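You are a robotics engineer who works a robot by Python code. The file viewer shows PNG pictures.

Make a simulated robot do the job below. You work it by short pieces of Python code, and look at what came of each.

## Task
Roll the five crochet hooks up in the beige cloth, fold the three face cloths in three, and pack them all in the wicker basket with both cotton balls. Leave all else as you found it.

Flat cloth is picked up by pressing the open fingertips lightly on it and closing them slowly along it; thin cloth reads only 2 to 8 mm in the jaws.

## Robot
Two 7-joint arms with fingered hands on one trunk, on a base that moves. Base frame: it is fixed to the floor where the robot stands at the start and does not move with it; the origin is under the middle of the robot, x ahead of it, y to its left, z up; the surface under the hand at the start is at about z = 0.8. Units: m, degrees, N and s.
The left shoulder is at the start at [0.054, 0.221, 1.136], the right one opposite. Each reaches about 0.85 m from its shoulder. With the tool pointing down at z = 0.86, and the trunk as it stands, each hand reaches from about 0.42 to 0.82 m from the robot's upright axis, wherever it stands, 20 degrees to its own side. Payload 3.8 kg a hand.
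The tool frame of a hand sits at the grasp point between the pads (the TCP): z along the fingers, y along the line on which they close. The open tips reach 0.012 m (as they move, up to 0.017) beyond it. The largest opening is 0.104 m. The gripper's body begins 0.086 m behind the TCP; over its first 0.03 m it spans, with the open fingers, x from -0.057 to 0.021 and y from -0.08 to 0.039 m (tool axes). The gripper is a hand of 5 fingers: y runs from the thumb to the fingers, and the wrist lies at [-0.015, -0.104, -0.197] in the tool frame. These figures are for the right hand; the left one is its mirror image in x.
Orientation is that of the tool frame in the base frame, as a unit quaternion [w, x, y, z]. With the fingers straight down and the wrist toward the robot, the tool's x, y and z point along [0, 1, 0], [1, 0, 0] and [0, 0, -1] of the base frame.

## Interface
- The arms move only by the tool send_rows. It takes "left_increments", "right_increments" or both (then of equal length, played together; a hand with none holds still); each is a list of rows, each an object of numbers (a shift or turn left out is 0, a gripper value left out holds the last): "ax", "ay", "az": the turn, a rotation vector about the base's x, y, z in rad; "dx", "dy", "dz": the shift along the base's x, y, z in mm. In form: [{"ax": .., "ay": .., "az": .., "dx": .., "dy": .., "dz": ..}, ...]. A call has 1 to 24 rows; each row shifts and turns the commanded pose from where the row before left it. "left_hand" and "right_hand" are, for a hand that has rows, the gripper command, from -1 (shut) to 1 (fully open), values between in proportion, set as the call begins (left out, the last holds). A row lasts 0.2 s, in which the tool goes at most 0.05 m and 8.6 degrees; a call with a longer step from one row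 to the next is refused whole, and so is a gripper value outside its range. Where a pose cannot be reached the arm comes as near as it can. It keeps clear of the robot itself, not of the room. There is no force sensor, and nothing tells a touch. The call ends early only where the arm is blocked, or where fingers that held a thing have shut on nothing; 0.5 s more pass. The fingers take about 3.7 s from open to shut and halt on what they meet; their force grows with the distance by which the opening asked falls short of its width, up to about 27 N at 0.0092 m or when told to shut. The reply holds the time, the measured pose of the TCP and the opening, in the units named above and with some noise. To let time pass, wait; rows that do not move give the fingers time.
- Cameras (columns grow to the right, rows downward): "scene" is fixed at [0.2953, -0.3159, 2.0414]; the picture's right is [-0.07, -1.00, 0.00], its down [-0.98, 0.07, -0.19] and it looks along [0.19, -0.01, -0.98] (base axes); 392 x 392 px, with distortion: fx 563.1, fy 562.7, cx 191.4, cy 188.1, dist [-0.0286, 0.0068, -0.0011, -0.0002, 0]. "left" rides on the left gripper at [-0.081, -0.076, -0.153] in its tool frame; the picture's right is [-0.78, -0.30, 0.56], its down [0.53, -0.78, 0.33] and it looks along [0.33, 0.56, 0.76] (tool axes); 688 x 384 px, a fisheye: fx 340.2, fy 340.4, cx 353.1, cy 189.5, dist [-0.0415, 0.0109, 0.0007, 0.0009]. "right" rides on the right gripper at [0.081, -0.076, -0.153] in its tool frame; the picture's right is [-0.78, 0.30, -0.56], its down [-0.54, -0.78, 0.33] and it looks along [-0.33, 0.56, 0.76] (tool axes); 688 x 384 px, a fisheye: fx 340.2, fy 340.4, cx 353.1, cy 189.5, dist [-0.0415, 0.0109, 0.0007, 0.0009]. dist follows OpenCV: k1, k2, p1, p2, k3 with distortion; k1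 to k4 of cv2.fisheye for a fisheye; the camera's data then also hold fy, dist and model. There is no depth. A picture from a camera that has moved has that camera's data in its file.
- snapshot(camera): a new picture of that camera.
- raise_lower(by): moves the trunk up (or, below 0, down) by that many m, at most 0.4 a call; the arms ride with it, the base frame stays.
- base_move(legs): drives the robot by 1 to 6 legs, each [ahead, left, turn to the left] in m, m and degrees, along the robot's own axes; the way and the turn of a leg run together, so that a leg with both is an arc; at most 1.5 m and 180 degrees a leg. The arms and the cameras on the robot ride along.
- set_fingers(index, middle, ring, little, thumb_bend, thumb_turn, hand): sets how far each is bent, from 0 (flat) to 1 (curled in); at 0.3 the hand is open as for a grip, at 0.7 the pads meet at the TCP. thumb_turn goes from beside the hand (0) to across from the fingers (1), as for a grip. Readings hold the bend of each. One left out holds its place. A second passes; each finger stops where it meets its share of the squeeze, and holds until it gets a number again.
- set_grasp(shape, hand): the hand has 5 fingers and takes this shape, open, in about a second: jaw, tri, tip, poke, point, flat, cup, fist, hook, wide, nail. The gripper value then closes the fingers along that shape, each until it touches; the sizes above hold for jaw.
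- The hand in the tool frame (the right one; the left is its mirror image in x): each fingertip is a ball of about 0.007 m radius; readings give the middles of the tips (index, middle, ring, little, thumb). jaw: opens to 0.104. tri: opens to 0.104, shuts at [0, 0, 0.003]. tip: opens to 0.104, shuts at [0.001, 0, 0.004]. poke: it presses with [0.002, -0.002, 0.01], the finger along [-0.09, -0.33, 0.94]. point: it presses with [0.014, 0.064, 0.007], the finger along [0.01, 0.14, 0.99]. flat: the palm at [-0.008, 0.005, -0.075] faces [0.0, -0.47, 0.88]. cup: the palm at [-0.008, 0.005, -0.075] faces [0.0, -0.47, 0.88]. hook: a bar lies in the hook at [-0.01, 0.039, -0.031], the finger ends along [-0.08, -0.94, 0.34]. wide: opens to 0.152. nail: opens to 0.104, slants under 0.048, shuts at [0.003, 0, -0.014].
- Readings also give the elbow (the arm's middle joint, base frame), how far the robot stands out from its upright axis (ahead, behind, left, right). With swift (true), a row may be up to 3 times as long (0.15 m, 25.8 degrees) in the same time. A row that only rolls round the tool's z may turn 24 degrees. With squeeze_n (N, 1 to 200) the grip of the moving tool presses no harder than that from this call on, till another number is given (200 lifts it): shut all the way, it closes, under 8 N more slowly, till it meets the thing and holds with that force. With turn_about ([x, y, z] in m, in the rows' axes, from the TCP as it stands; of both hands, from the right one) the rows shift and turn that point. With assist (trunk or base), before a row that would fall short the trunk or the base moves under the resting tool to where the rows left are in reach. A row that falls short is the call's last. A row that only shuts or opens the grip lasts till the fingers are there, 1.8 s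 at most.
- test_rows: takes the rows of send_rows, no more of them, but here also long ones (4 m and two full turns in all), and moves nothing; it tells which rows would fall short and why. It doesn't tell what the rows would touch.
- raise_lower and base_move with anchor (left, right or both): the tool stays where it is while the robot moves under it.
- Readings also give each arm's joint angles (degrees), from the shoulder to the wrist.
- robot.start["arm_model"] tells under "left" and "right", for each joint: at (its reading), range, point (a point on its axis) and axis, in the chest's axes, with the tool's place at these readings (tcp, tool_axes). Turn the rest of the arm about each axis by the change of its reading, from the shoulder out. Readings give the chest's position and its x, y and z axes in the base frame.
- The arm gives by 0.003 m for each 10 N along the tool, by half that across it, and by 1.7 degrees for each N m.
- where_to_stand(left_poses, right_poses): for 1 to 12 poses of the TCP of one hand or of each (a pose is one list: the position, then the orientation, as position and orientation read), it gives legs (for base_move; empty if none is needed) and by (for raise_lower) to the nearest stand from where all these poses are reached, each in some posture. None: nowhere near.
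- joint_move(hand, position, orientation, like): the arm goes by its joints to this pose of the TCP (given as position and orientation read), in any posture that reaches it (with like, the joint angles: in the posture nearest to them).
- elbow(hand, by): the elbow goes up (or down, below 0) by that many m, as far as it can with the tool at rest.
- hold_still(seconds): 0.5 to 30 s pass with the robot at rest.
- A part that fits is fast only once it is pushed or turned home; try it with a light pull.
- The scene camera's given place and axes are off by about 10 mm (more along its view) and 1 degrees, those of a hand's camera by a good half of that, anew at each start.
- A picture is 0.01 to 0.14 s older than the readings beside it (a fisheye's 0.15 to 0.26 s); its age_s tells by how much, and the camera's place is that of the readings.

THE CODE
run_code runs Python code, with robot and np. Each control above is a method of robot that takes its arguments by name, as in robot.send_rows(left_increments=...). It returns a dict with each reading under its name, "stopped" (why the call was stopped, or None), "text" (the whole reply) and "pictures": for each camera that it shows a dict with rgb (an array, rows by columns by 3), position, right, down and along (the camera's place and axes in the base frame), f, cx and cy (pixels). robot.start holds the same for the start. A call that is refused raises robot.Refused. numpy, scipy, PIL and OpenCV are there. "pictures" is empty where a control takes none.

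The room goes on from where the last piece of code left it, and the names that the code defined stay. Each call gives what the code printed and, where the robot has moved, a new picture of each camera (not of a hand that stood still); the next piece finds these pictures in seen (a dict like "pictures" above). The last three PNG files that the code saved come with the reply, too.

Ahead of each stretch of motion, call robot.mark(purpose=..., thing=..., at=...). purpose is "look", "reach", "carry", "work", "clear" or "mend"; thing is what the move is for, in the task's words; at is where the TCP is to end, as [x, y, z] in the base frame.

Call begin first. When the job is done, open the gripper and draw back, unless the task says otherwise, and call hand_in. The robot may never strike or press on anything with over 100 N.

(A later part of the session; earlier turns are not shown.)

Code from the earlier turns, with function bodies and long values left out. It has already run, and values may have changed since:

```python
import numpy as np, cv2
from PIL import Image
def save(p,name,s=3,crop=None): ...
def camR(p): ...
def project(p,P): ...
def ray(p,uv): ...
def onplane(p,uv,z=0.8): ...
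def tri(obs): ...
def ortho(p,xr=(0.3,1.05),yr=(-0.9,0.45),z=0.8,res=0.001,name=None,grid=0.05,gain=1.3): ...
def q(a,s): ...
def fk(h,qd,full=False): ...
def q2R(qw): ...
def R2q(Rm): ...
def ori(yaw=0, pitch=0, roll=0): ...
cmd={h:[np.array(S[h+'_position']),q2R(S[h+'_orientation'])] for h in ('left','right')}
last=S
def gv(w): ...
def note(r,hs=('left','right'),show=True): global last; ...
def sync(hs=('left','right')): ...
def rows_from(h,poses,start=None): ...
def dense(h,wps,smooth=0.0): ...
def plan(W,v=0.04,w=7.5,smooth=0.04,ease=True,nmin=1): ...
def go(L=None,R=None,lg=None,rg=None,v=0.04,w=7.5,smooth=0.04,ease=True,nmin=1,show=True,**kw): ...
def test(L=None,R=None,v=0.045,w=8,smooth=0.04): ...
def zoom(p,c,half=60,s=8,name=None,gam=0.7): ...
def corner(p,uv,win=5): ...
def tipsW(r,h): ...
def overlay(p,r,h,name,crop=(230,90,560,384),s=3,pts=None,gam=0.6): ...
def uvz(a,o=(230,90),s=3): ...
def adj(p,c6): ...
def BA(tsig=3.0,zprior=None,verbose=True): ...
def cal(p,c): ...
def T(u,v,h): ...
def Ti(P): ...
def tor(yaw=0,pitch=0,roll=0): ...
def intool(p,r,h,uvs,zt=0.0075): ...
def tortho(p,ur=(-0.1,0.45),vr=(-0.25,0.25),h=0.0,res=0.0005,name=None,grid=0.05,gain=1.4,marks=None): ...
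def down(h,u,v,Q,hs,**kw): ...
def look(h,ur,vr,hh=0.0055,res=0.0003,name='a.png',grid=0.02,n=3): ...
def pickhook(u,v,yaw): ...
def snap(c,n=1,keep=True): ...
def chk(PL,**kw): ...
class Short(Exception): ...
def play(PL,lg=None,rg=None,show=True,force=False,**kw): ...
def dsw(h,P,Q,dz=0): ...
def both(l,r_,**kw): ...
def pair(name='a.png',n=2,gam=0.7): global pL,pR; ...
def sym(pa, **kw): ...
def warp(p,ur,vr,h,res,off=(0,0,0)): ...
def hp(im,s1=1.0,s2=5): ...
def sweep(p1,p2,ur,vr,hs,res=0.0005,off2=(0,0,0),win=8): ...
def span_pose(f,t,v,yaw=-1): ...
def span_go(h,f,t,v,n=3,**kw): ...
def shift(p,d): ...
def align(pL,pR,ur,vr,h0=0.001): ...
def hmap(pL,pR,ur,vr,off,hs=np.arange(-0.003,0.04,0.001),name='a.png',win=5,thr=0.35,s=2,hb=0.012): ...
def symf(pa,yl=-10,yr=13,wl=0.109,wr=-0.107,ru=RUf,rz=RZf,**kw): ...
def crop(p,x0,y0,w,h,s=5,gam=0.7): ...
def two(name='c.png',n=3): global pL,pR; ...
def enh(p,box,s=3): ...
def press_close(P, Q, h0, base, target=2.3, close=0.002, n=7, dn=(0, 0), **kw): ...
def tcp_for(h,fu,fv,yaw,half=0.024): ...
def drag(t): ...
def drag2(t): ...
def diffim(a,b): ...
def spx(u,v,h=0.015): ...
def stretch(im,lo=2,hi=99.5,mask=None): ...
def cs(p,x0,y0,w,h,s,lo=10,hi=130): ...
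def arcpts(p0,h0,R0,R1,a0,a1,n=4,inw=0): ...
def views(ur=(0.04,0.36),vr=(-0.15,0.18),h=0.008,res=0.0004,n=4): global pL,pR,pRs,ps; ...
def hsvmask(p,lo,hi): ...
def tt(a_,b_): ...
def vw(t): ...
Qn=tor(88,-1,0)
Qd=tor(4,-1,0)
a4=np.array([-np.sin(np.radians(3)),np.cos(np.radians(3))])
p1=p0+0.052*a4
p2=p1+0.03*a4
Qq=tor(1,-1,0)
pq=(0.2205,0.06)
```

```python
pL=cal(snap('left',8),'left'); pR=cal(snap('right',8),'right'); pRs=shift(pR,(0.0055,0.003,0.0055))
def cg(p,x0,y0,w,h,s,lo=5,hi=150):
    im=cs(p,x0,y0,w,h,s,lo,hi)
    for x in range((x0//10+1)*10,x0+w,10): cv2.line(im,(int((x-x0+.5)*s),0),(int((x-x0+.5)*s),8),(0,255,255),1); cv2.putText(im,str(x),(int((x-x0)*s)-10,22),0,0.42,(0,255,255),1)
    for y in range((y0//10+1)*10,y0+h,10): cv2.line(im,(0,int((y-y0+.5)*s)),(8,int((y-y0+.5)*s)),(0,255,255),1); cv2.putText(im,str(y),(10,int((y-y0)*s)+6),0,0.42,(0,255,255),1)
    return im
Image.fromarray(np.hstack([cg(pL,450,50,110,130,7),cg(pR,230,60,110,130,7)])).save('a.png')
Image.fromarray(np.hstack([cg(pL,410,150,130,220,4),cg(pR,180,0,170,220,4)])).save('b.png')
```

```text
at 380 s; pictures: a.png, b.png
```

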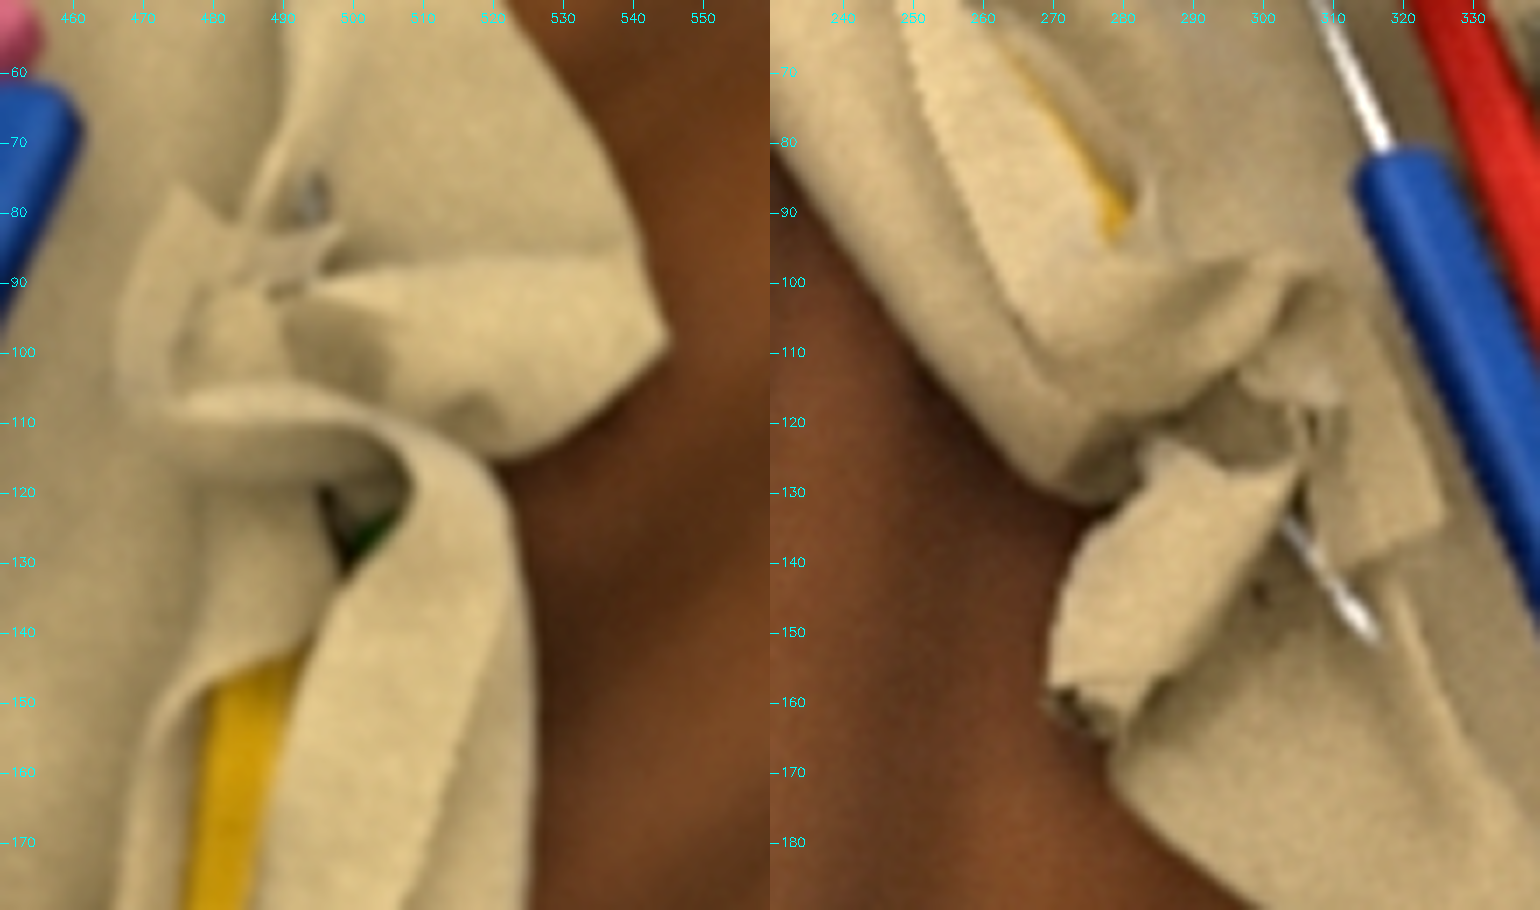

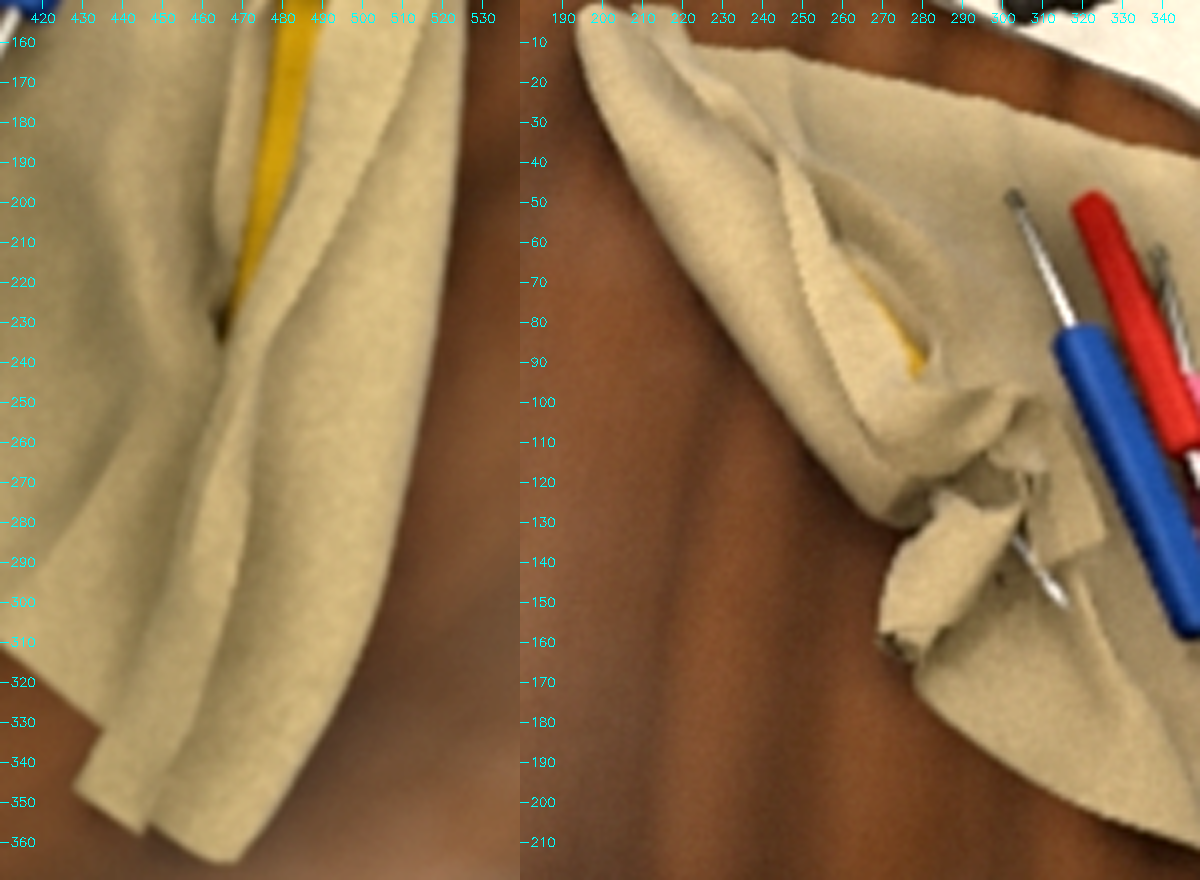

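```python
for nm,a_,b_ in [('tab1',(475,76),(326,132)),('tab2',(497,81),(311,141)),('curl top',(475,107),(303,97)),('hem edge',(520,125),(270,116)),('tip',(495,76),(316,150)),('tube end',(544,98),(270,159)),('yellow end',(492,146),(279,94)),('blue butt',(455,66),(346,157)),('blue tip',(387,206),(303,49)),('Lcorner',(428,346),(220,3)),('Lfold',(467,364),(195,2))]:
    print(nm,*tt(a_,b_))
Pv=vw(375.1)
for nm,a_,b_ in [('tab1',(475,76),(498,212)),('tab2',(497,81),(527,231)),('tip',(495,76),(531,217)),('tube end',(544,98),(583,284)),('blue butt',(455,66),(524,188))]:
    X,e=tri([(pL,a_),(Pv,b_)]); print(nm,np.round(Ti(X),4),round(e[0]*1000,1))
```

```text
tab1 [ 0.2081 -0.0262  0.0259] 0.3
tab2 [ 0.1953 -0.0363  0.0194] 0.2
curl top [ 0.1782 -0.0031  0.037 ] 0.7
hem edge [ 0.1543 -0.02    0.0175] 0.0
tip [ 0.2037 -0.0409  0.0142] 0.1
tube end [ 0.1628 -0.0554  0.0039] 0.4
yellow end [0.1591 0.0064 0.0186] 1.6
blue butt [ 0.2482 -0.0307  0.0028] 2.9
blue tip [0.1898 0.0977 0.0048] 0.1
Lcorner [0.0782 0.1296 0.0051] 0.5
Lfold [0.0505 0.1108 0.0112] 0.0
Traceback (most recent call last):
  File "code182", line 3, in <module>
    Pv=vw(375.1)
  File "code168", line 3, in vw
    def vw(t): return cal([p for c,p,tt_ in LV if abs(tt_-t)<0.6][-1],'left')
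                          ~~~~~~~~~~~~~~~~~~~~~~~~~~~~~~~~~~~~~~~^^^^
IndexError: list index out of range
at 380 s; pictures: none, as the robot has not moved
```

```python
Qc=tor(80,-1,-5); pc=(0.172,-0.019)
robot.mark(purpose='mend',thing='beige cloth',at=list(T(*pc,0.021)))
go(R=[(T(0.174,-0.04,0.07),Qc),(T(*pc,0.048),Qc),(T(*pc,0.0215),Qc)],rg=gv(0.04),v=0.028,smooth=0.02,squeeze_n=200)
pair('a.png')
Image.fromarray(np.hstack([cg(pL,420,0,170,190,4),cg(pR,280,150,170,190,4,5,110)])).save('b.png')
```

```text
right t 381.5 p [ 0.578  -0.4474  0.824 ] err mm [-0.9  0.5  0.5] rot [ 0.1  0.3 -0.1] w 0.0378 q [54.1, 24.2, -45.0, 85.3, 68.6, -72.8, -43.3]
at 382 s; pictures: scene, right, a.png, b.png
```

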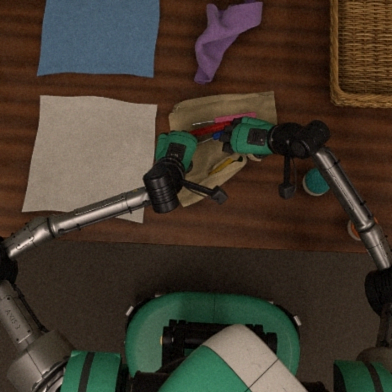

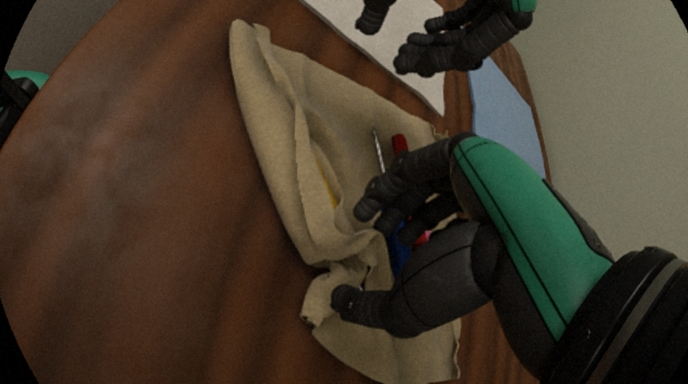

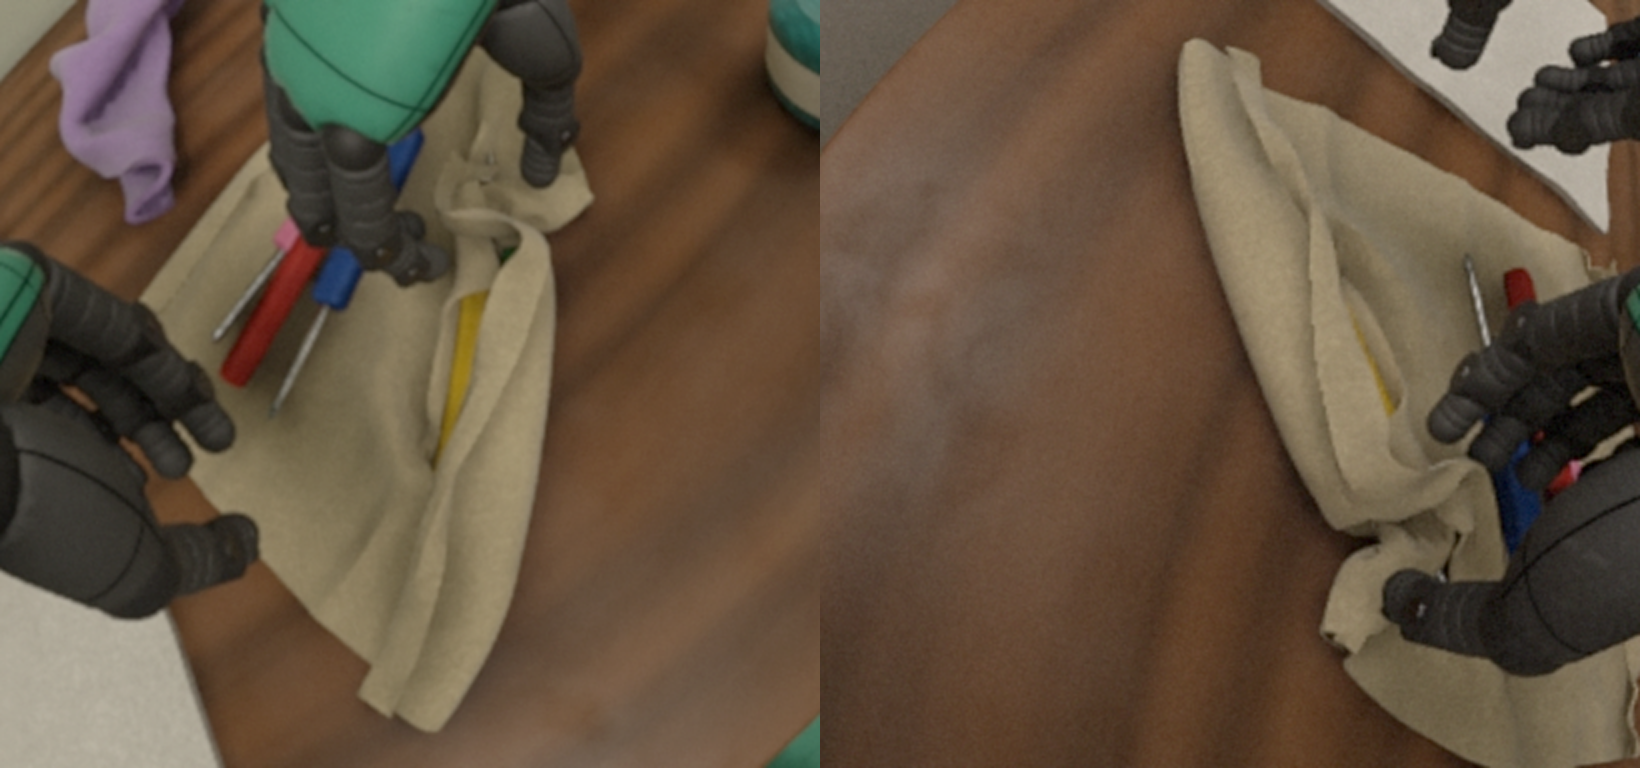

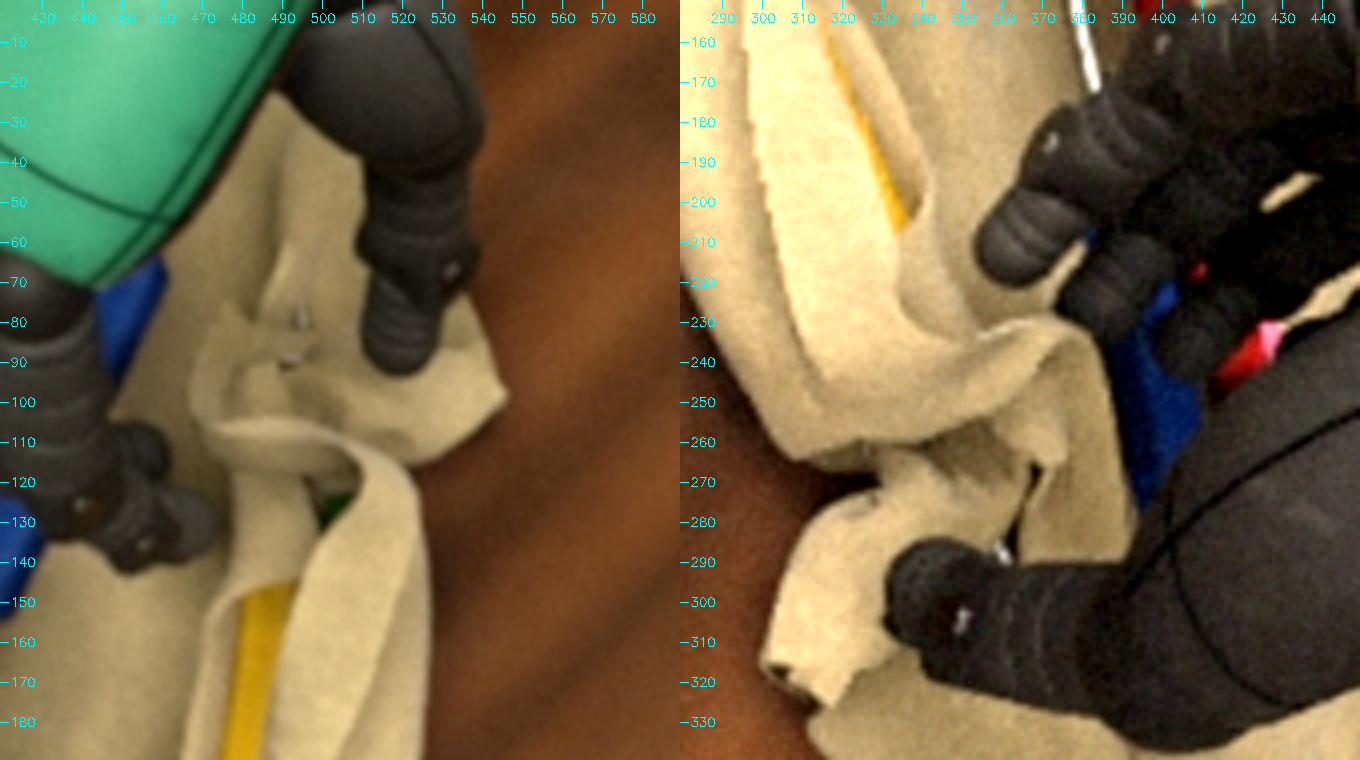

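```python
pc=(0.172,-0.016)
play({'right':[(T(*pc,0.0205),Qc)]*7},rg=gv(0.003)); print(last['right_fingertips'])
go(R=[(T(0.165,-0.018,0.045),Qc),(T(0.145,-0.03,0.06),Qc)],v=0.012,smooth=0.012); print(last['right_fingertips'])
pair('a.png')
```

```text
right t 383.4 p [ 0.5784 -0.4447  0.8229] err mm [-0.9  0.2  0.4] rot [-0.1  0.3 -0.1] w 0.0035 q [54.1, 23.8, -45.2, 85.1, 68.3, -72.5, -43.2]
[[0.0054, 0.0109, 0.0043], [-0.0112, 0.0071, 0.0024], [-0.0276, 0.0044, -0.0008], [-0.0436, 0.0072, -0.0122], [0.0003, -0.0037, 0.0027]]
right t 385.1 p [ 0.5499 -0.455   0.862 ] err mm [-0.8  0.2 -0. ] rot [ 0.1  0.3 -0.2] w 0.0019 q [53.2, 28.8, -42.7, 95.7, 69.9, -76.8, -37.5]
[[0.0054, 0.0109, 0.0043], [-0.0113, 0.0084, 0.0041], [-0.0282, 0.0036, 0.0002], [-0.0432, 0.0066, -0.0116], [0.0005, -0.0057, 0.0036]]
at 385 s; pictures: scene, right, a.png
```

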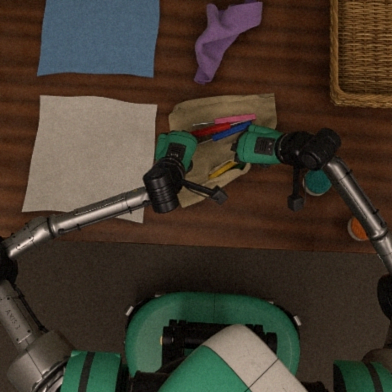

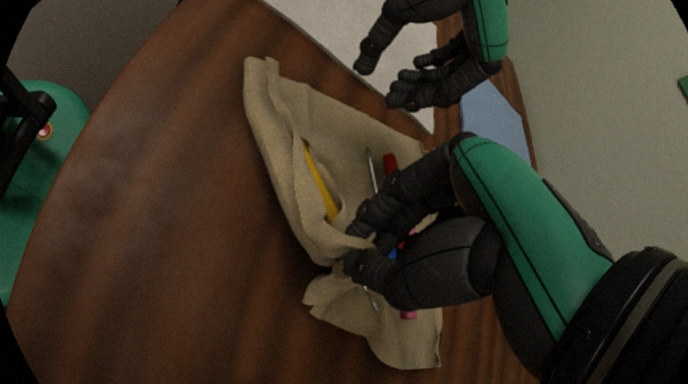

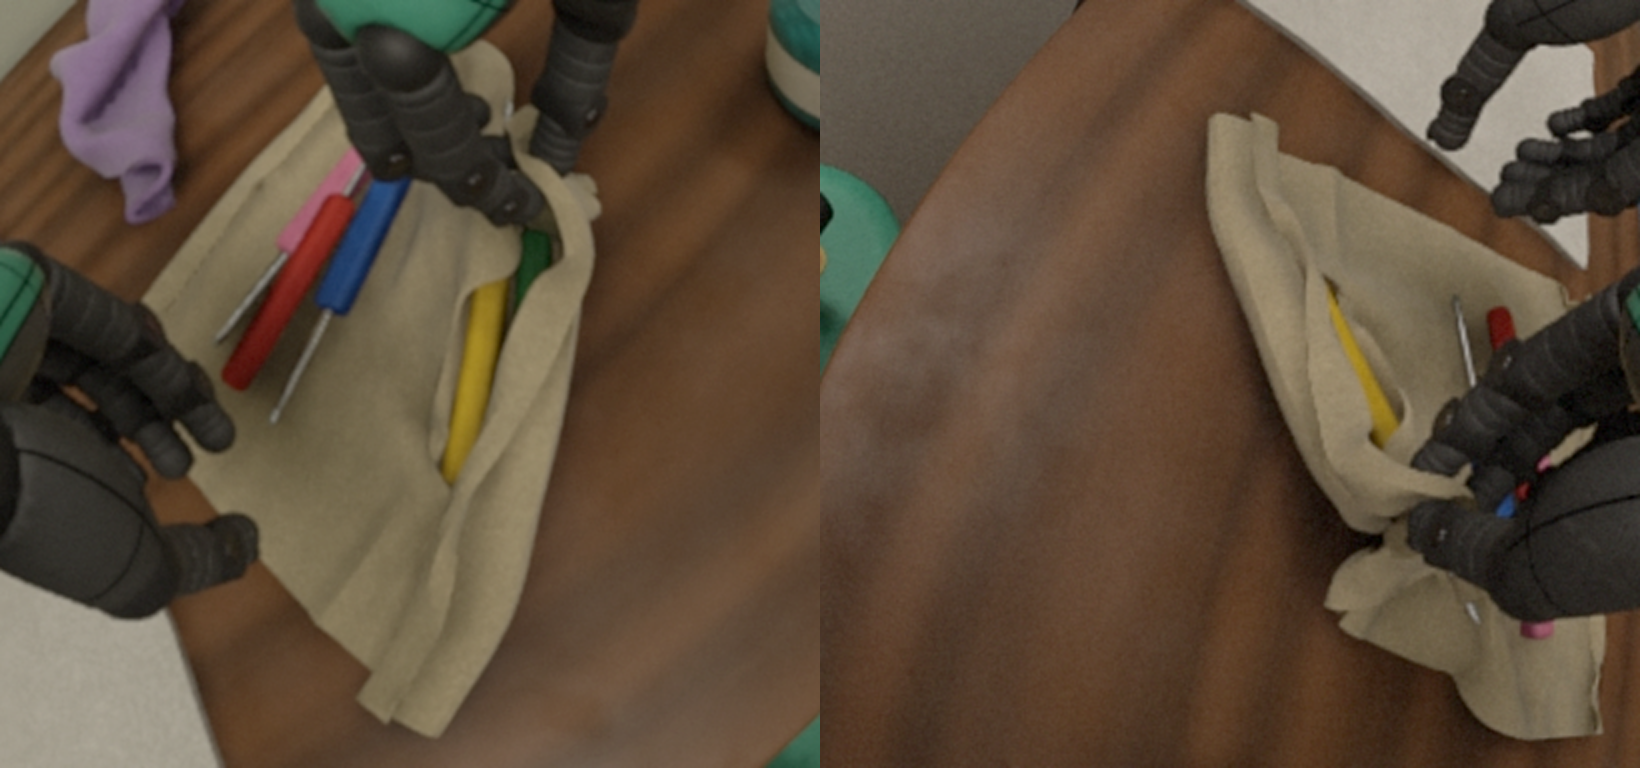

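```python
Qc2=tor(62,-1,-5)
robot.mark(purpose='mend',thing='beige cloth',at=list(T(0.075,-0.06,0.04)))
go(R=[(T(0.11,-0.048,0.058),tor(70,-1,-5)),(T(0.075,-0.06,0.04),Qc2)],v=0.016,smooth=0.02); print(last['right_fingertips'])
views(ur=(0.0,0.34))
```

```text
right t 387.1 p [ 0.4765 -0.4752  0.8427] err mm [-0.8  0.3  0.7] rot [-0.3  0.2  0.1] w 0.0019 q [39.4, 42.1, -41.2, 119.6, 56.2, -70.7, -11.1]
[[0.0054, 0.0109, 0.0043], [-0.0113, 0.0084, 0.0041], [-0.0282, 0.0036, 0.0002], [-0.0432, 0.0066, -0.0116], [0.0005, -0.0057, 0.0036]]
at 389 s; pictures: scene, right, a.png, b.png, c.png
```

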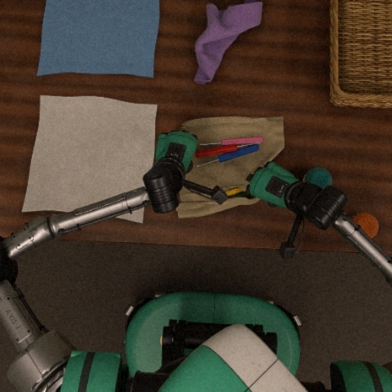

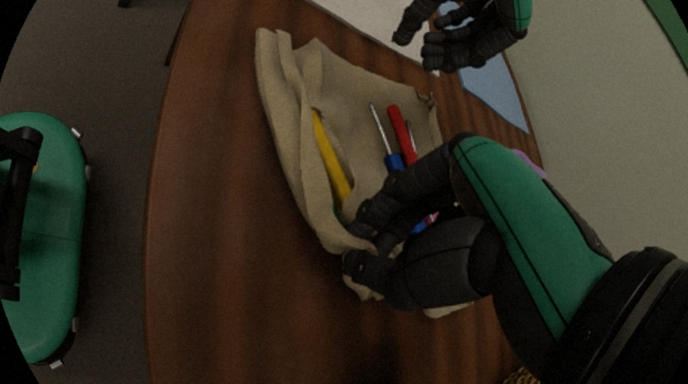

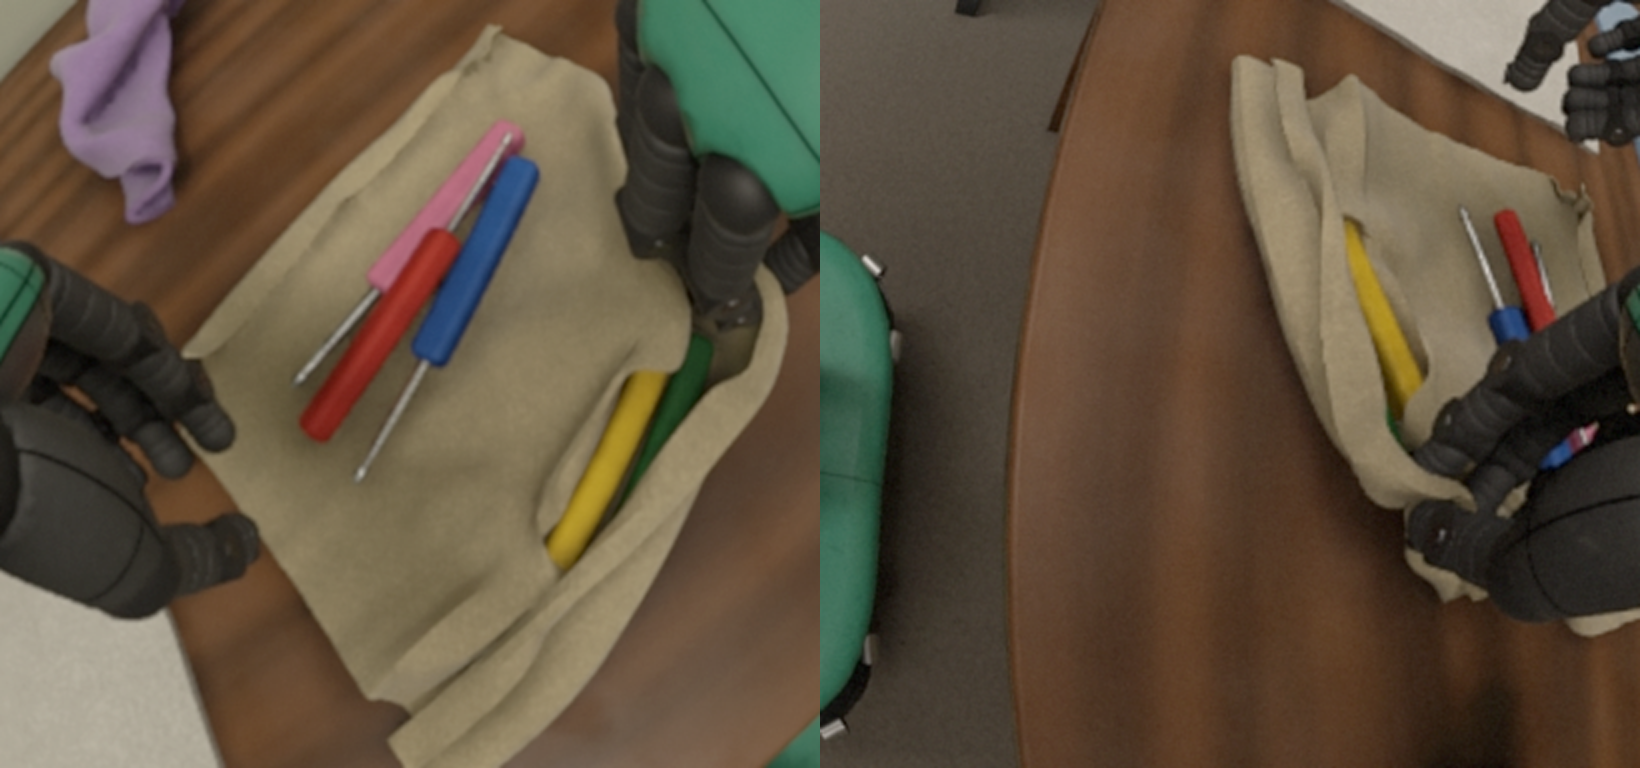

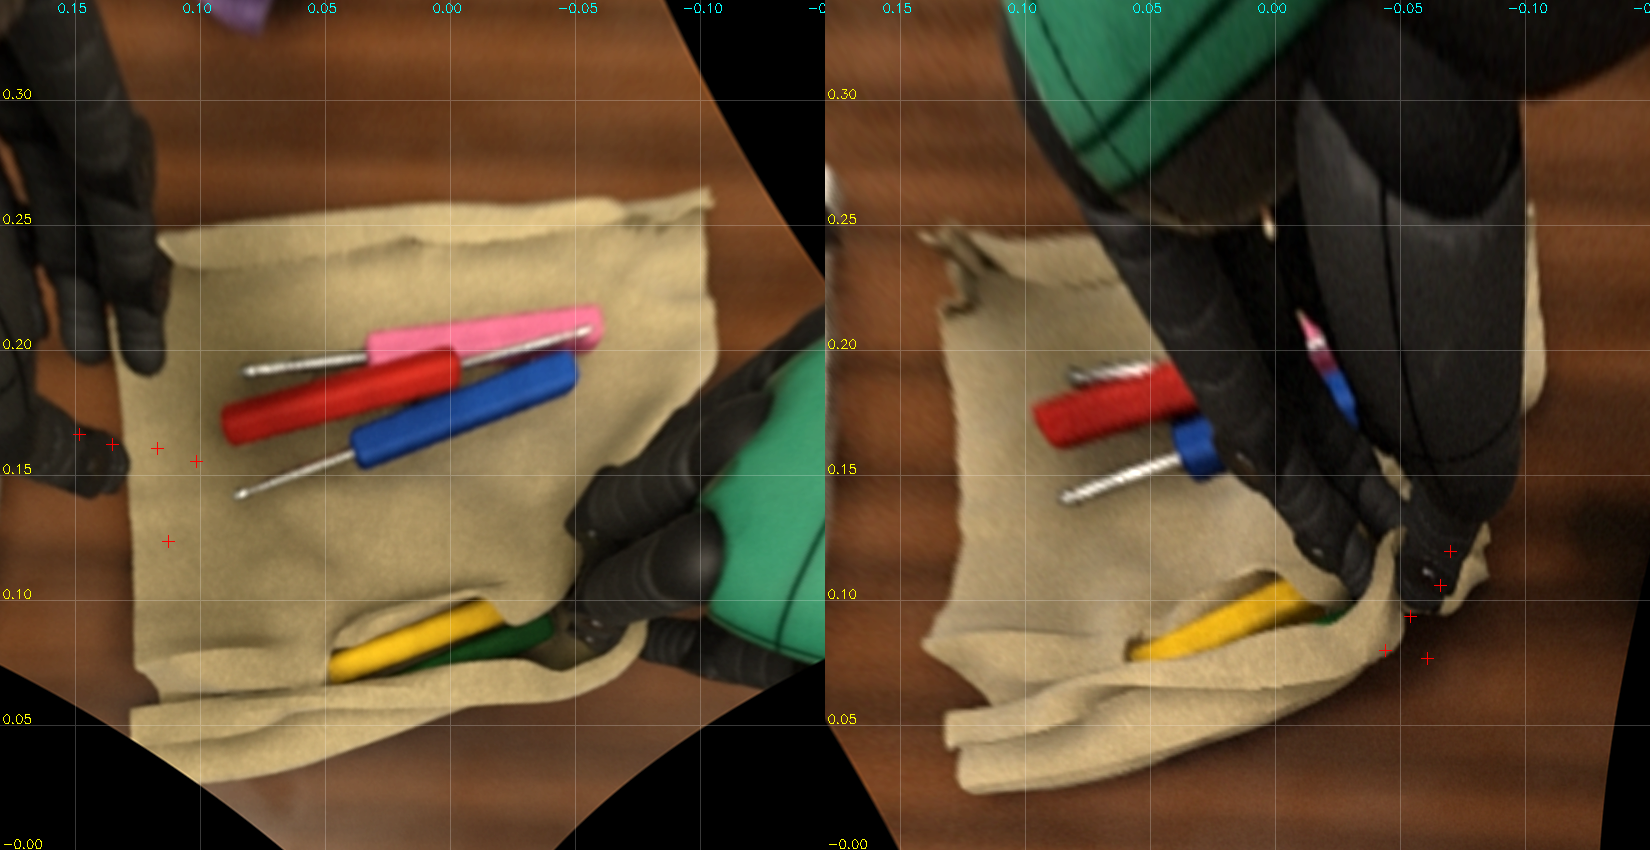

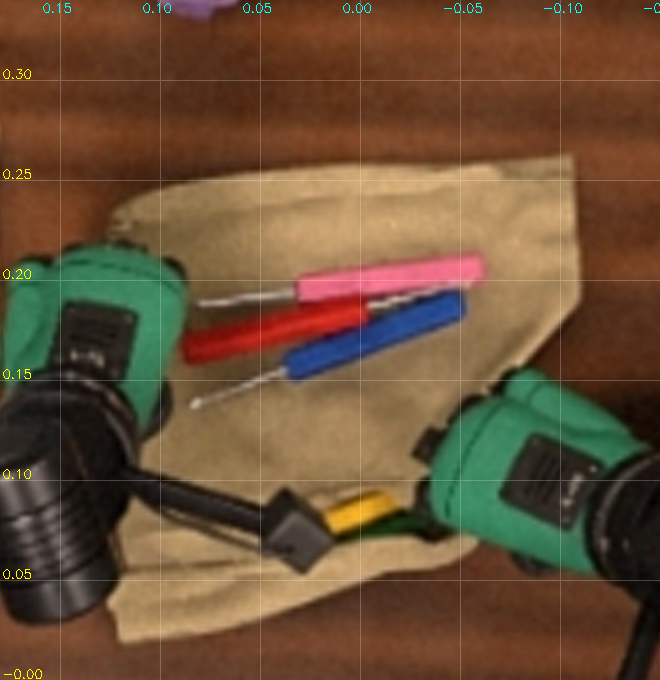

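```python
pL=cal(snap('left',10),'left'); pR=cal(snap('right',10),'right'); pRs=shift(pR,(0.0055,0.003,0.0055))
Image.fromarray(np.hstack([cg(pL,480,130,170,200,5),cg(pR,270,70,130,200,5,5,120)])).save('a.png')
Image.fromarray(np.hstack([cg(pL,420,230,150,150,6),cg(pR,250,15,120,150,6,5,120)])).save('b.png')
```

```text
at 394 s; pictures: a.png, b.png
```

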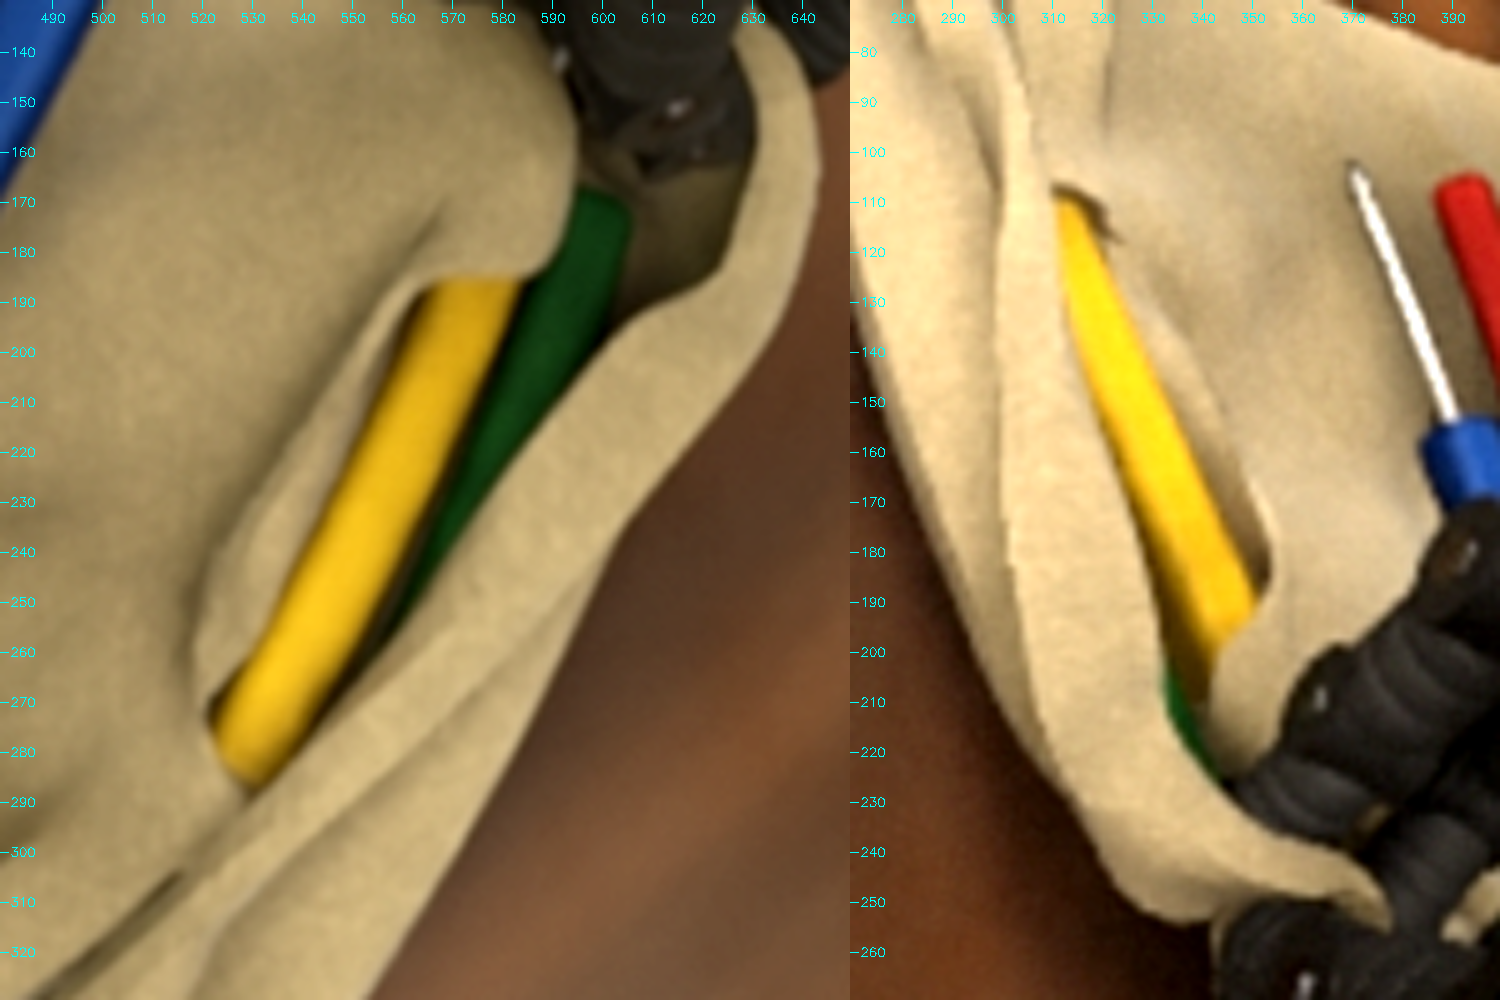

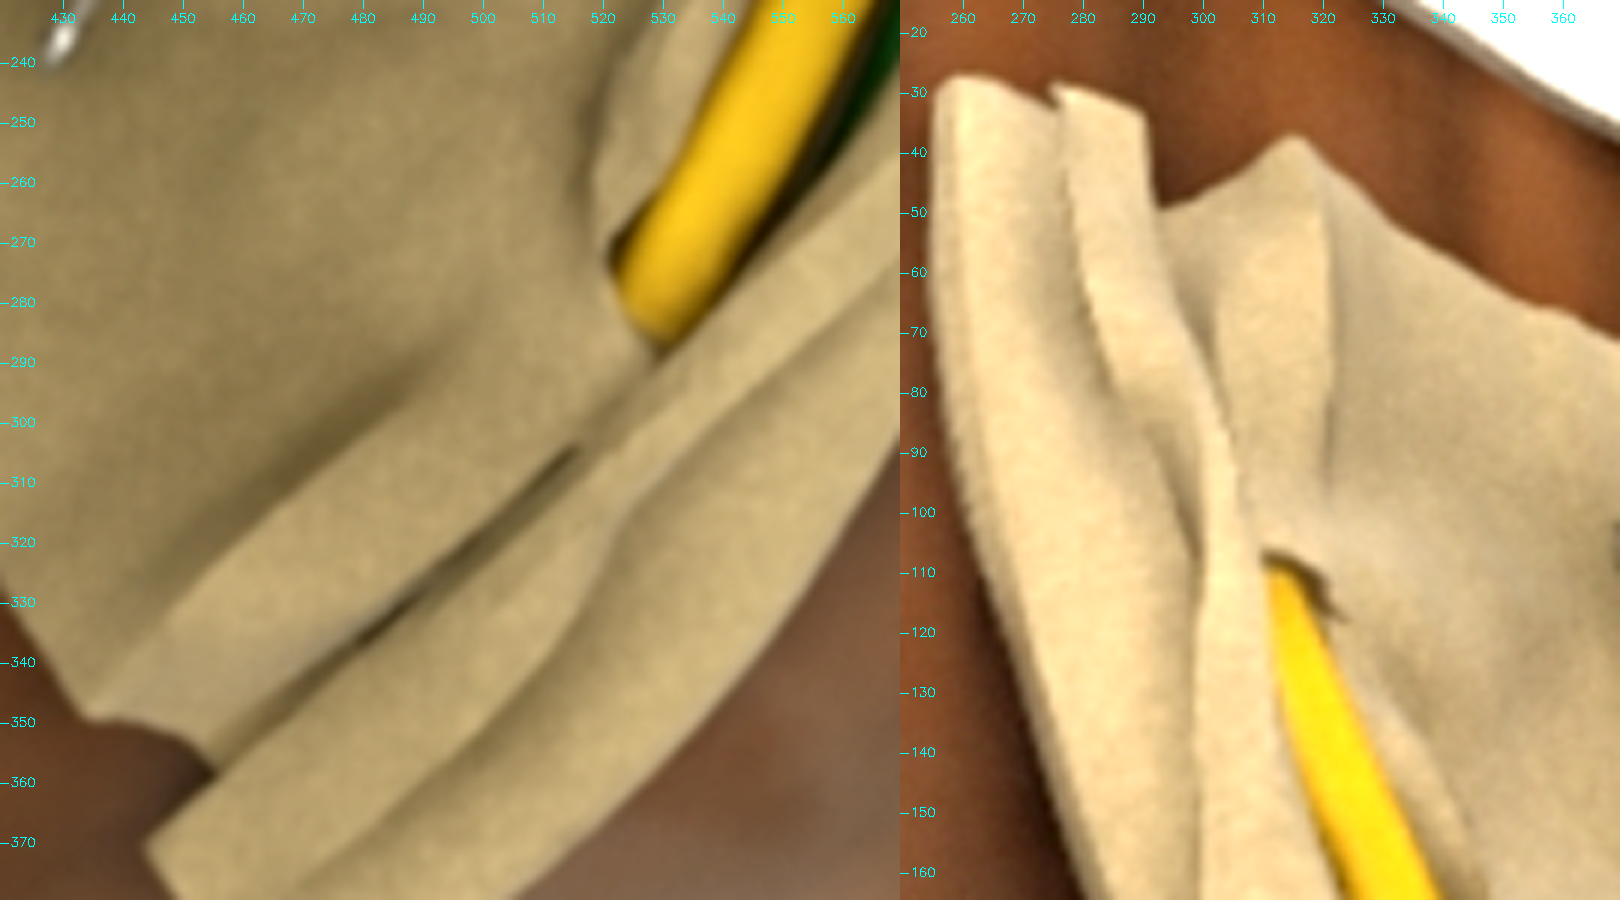

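```python
Ql=tor(-8,-1,0); pl=tcp_for('left',0.072,0.033,-8,half=0.0125); print(pl)
Qc3=tor(82,-8,-5)
robot.mark(purpose='mend',thing='yellow and green crochet hooks',at=list(T(*pl,0.027)))
go(L=[(T(0.075,0.06,0.06),Ql),(T(*pl,0.045),Ql),(T(*pl,0.031),Ql)],R=[(T(0.078,-0.063,0.036),Qc3),(T(0.08,-0.066,0.03),Qc3),(T(0.08,-0.066,0.028),Qc3)],lg=gv(0.012),v=0.02,smooth=0.015)
hh=0.031
for it in range(5):
    e=(last['left_position'][2]-cmd['left'][0][2])*1000; print(round(hh,4),round(e,1))
    if e>1.3: break
    hh-=0.003 if e<0.4 else 0.0015
    play({'left':[(T(*pl,hh),Ql)]},show=False)
pair('a.png'); print(last['right_fingertips'])
```

```text
[0.05927372 0.03226399]
left t 395.5 p [ 0.4745 -0.3834  0.8326] err mm [ 0.4 -1.4 -0.4] rot [ 0.1 -0.   0. ] w 0.0116 q [77.7, 37.3, -90.0, 123.9, 31.4, -82.4, 82.0]
right t 395.5 p [ 0.4811 -0.4817  0.8307] err mm [-0.3  0.4  0.7] rot [ 0.   0.1 -0.3] w 0.0019 q [38.0, 43.4, -38.0, 110.7, 78.1, -65.9, -42.7]
0.031 -0.4
0.028 0.8
0.0265 1.3
0.025 1.8
[[0.0054, 0.0109, 0.0043], [-0.0113, 0.0084, 0.0041], [-0.0282, 0.0036, 0.0002], [-0.0432, 0.0066, -0.0116], [0.0, -0.0057, 0.0023]]
at 398 s; pictures: scene, right, left, a.png
```

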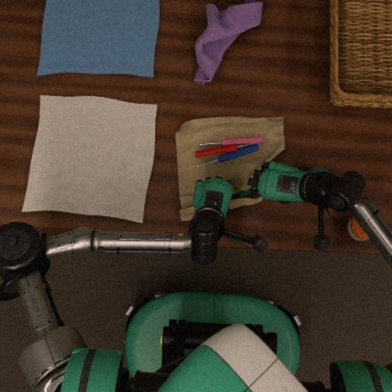

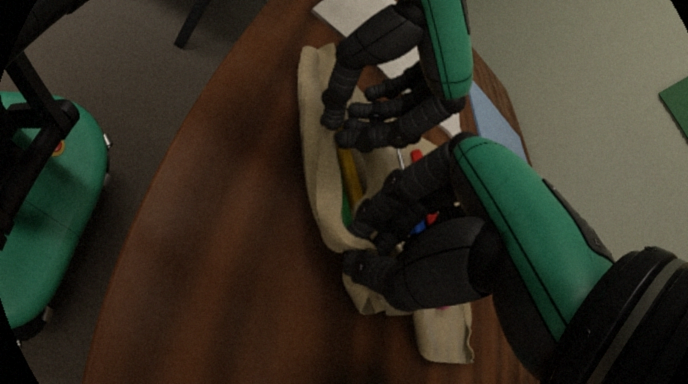

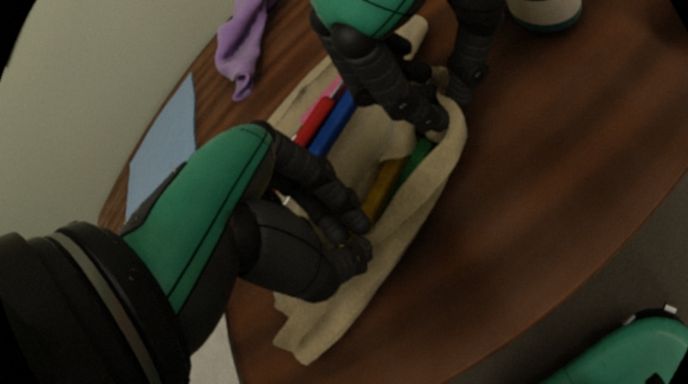

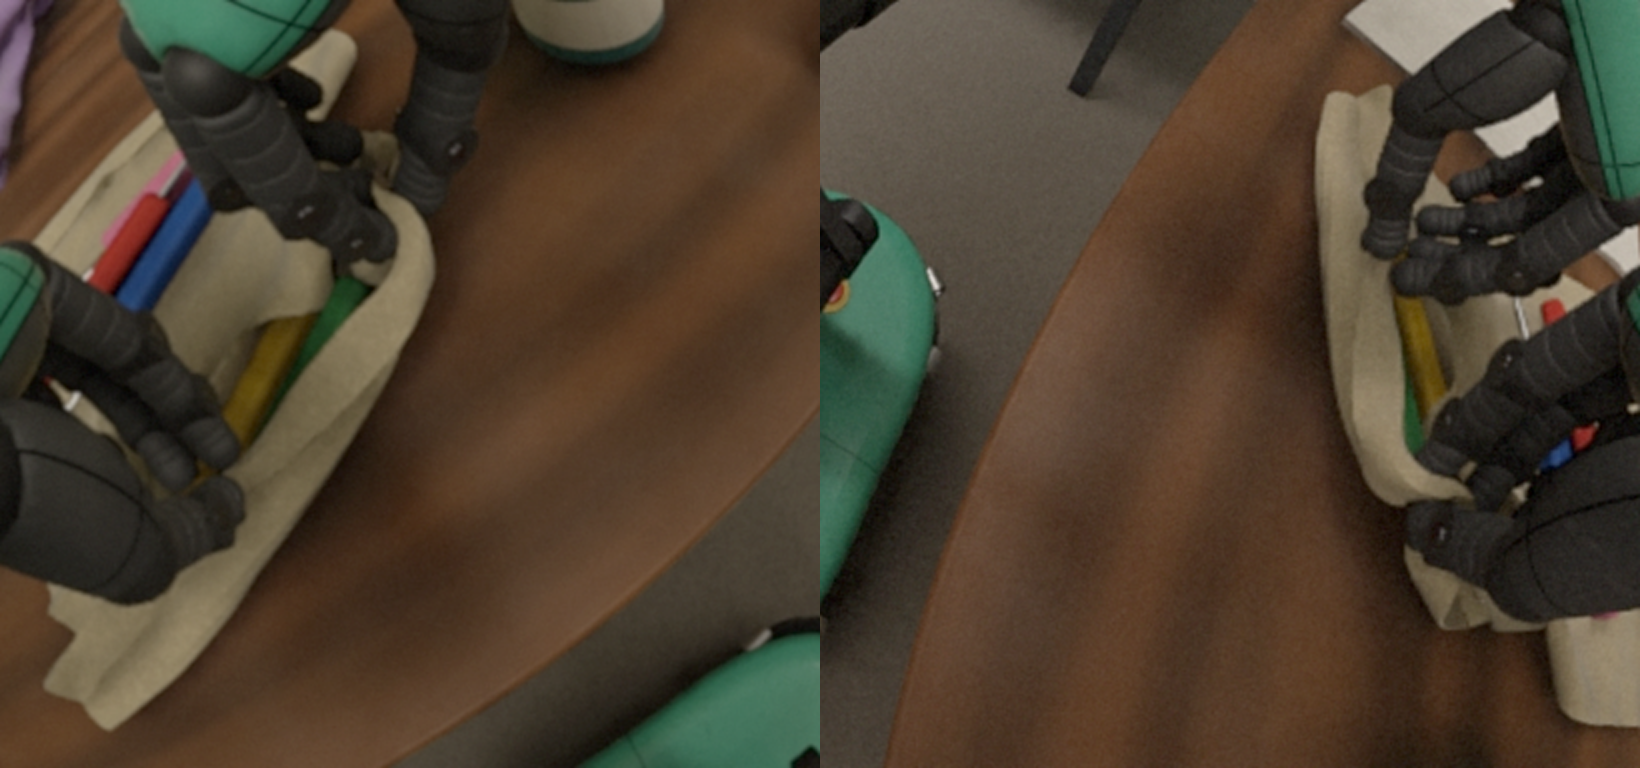

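```python
Qc4=tor(82,2,-5)
go(R=[(T(0.087,-0.106,0.028),Qc4)],v=0.006,rg=gv(0.0)); print(last['right_fingertips'])
pair('a.png')
```

```text
right t 403.5 p [ 0.4816 -0.5227  0.8308] err mm [-1.4  0.   0.8] rot [-0.3  0.  -0.3] w 0.0 q [43.1, 45.3, -40.1, 109.5, 75.1, -74.1, -40.7]
[[0.0048, 0.0022, 0.0012], [-0.0093, -0.0064, -0.0029], [-0.0283, 0.0026, -0.0003], [-0.0419, 0.0048, -0.0121], [-0.0025, 0.02, -0.0094]]
at 404 s; pictures: scene, right, left, a.png
```

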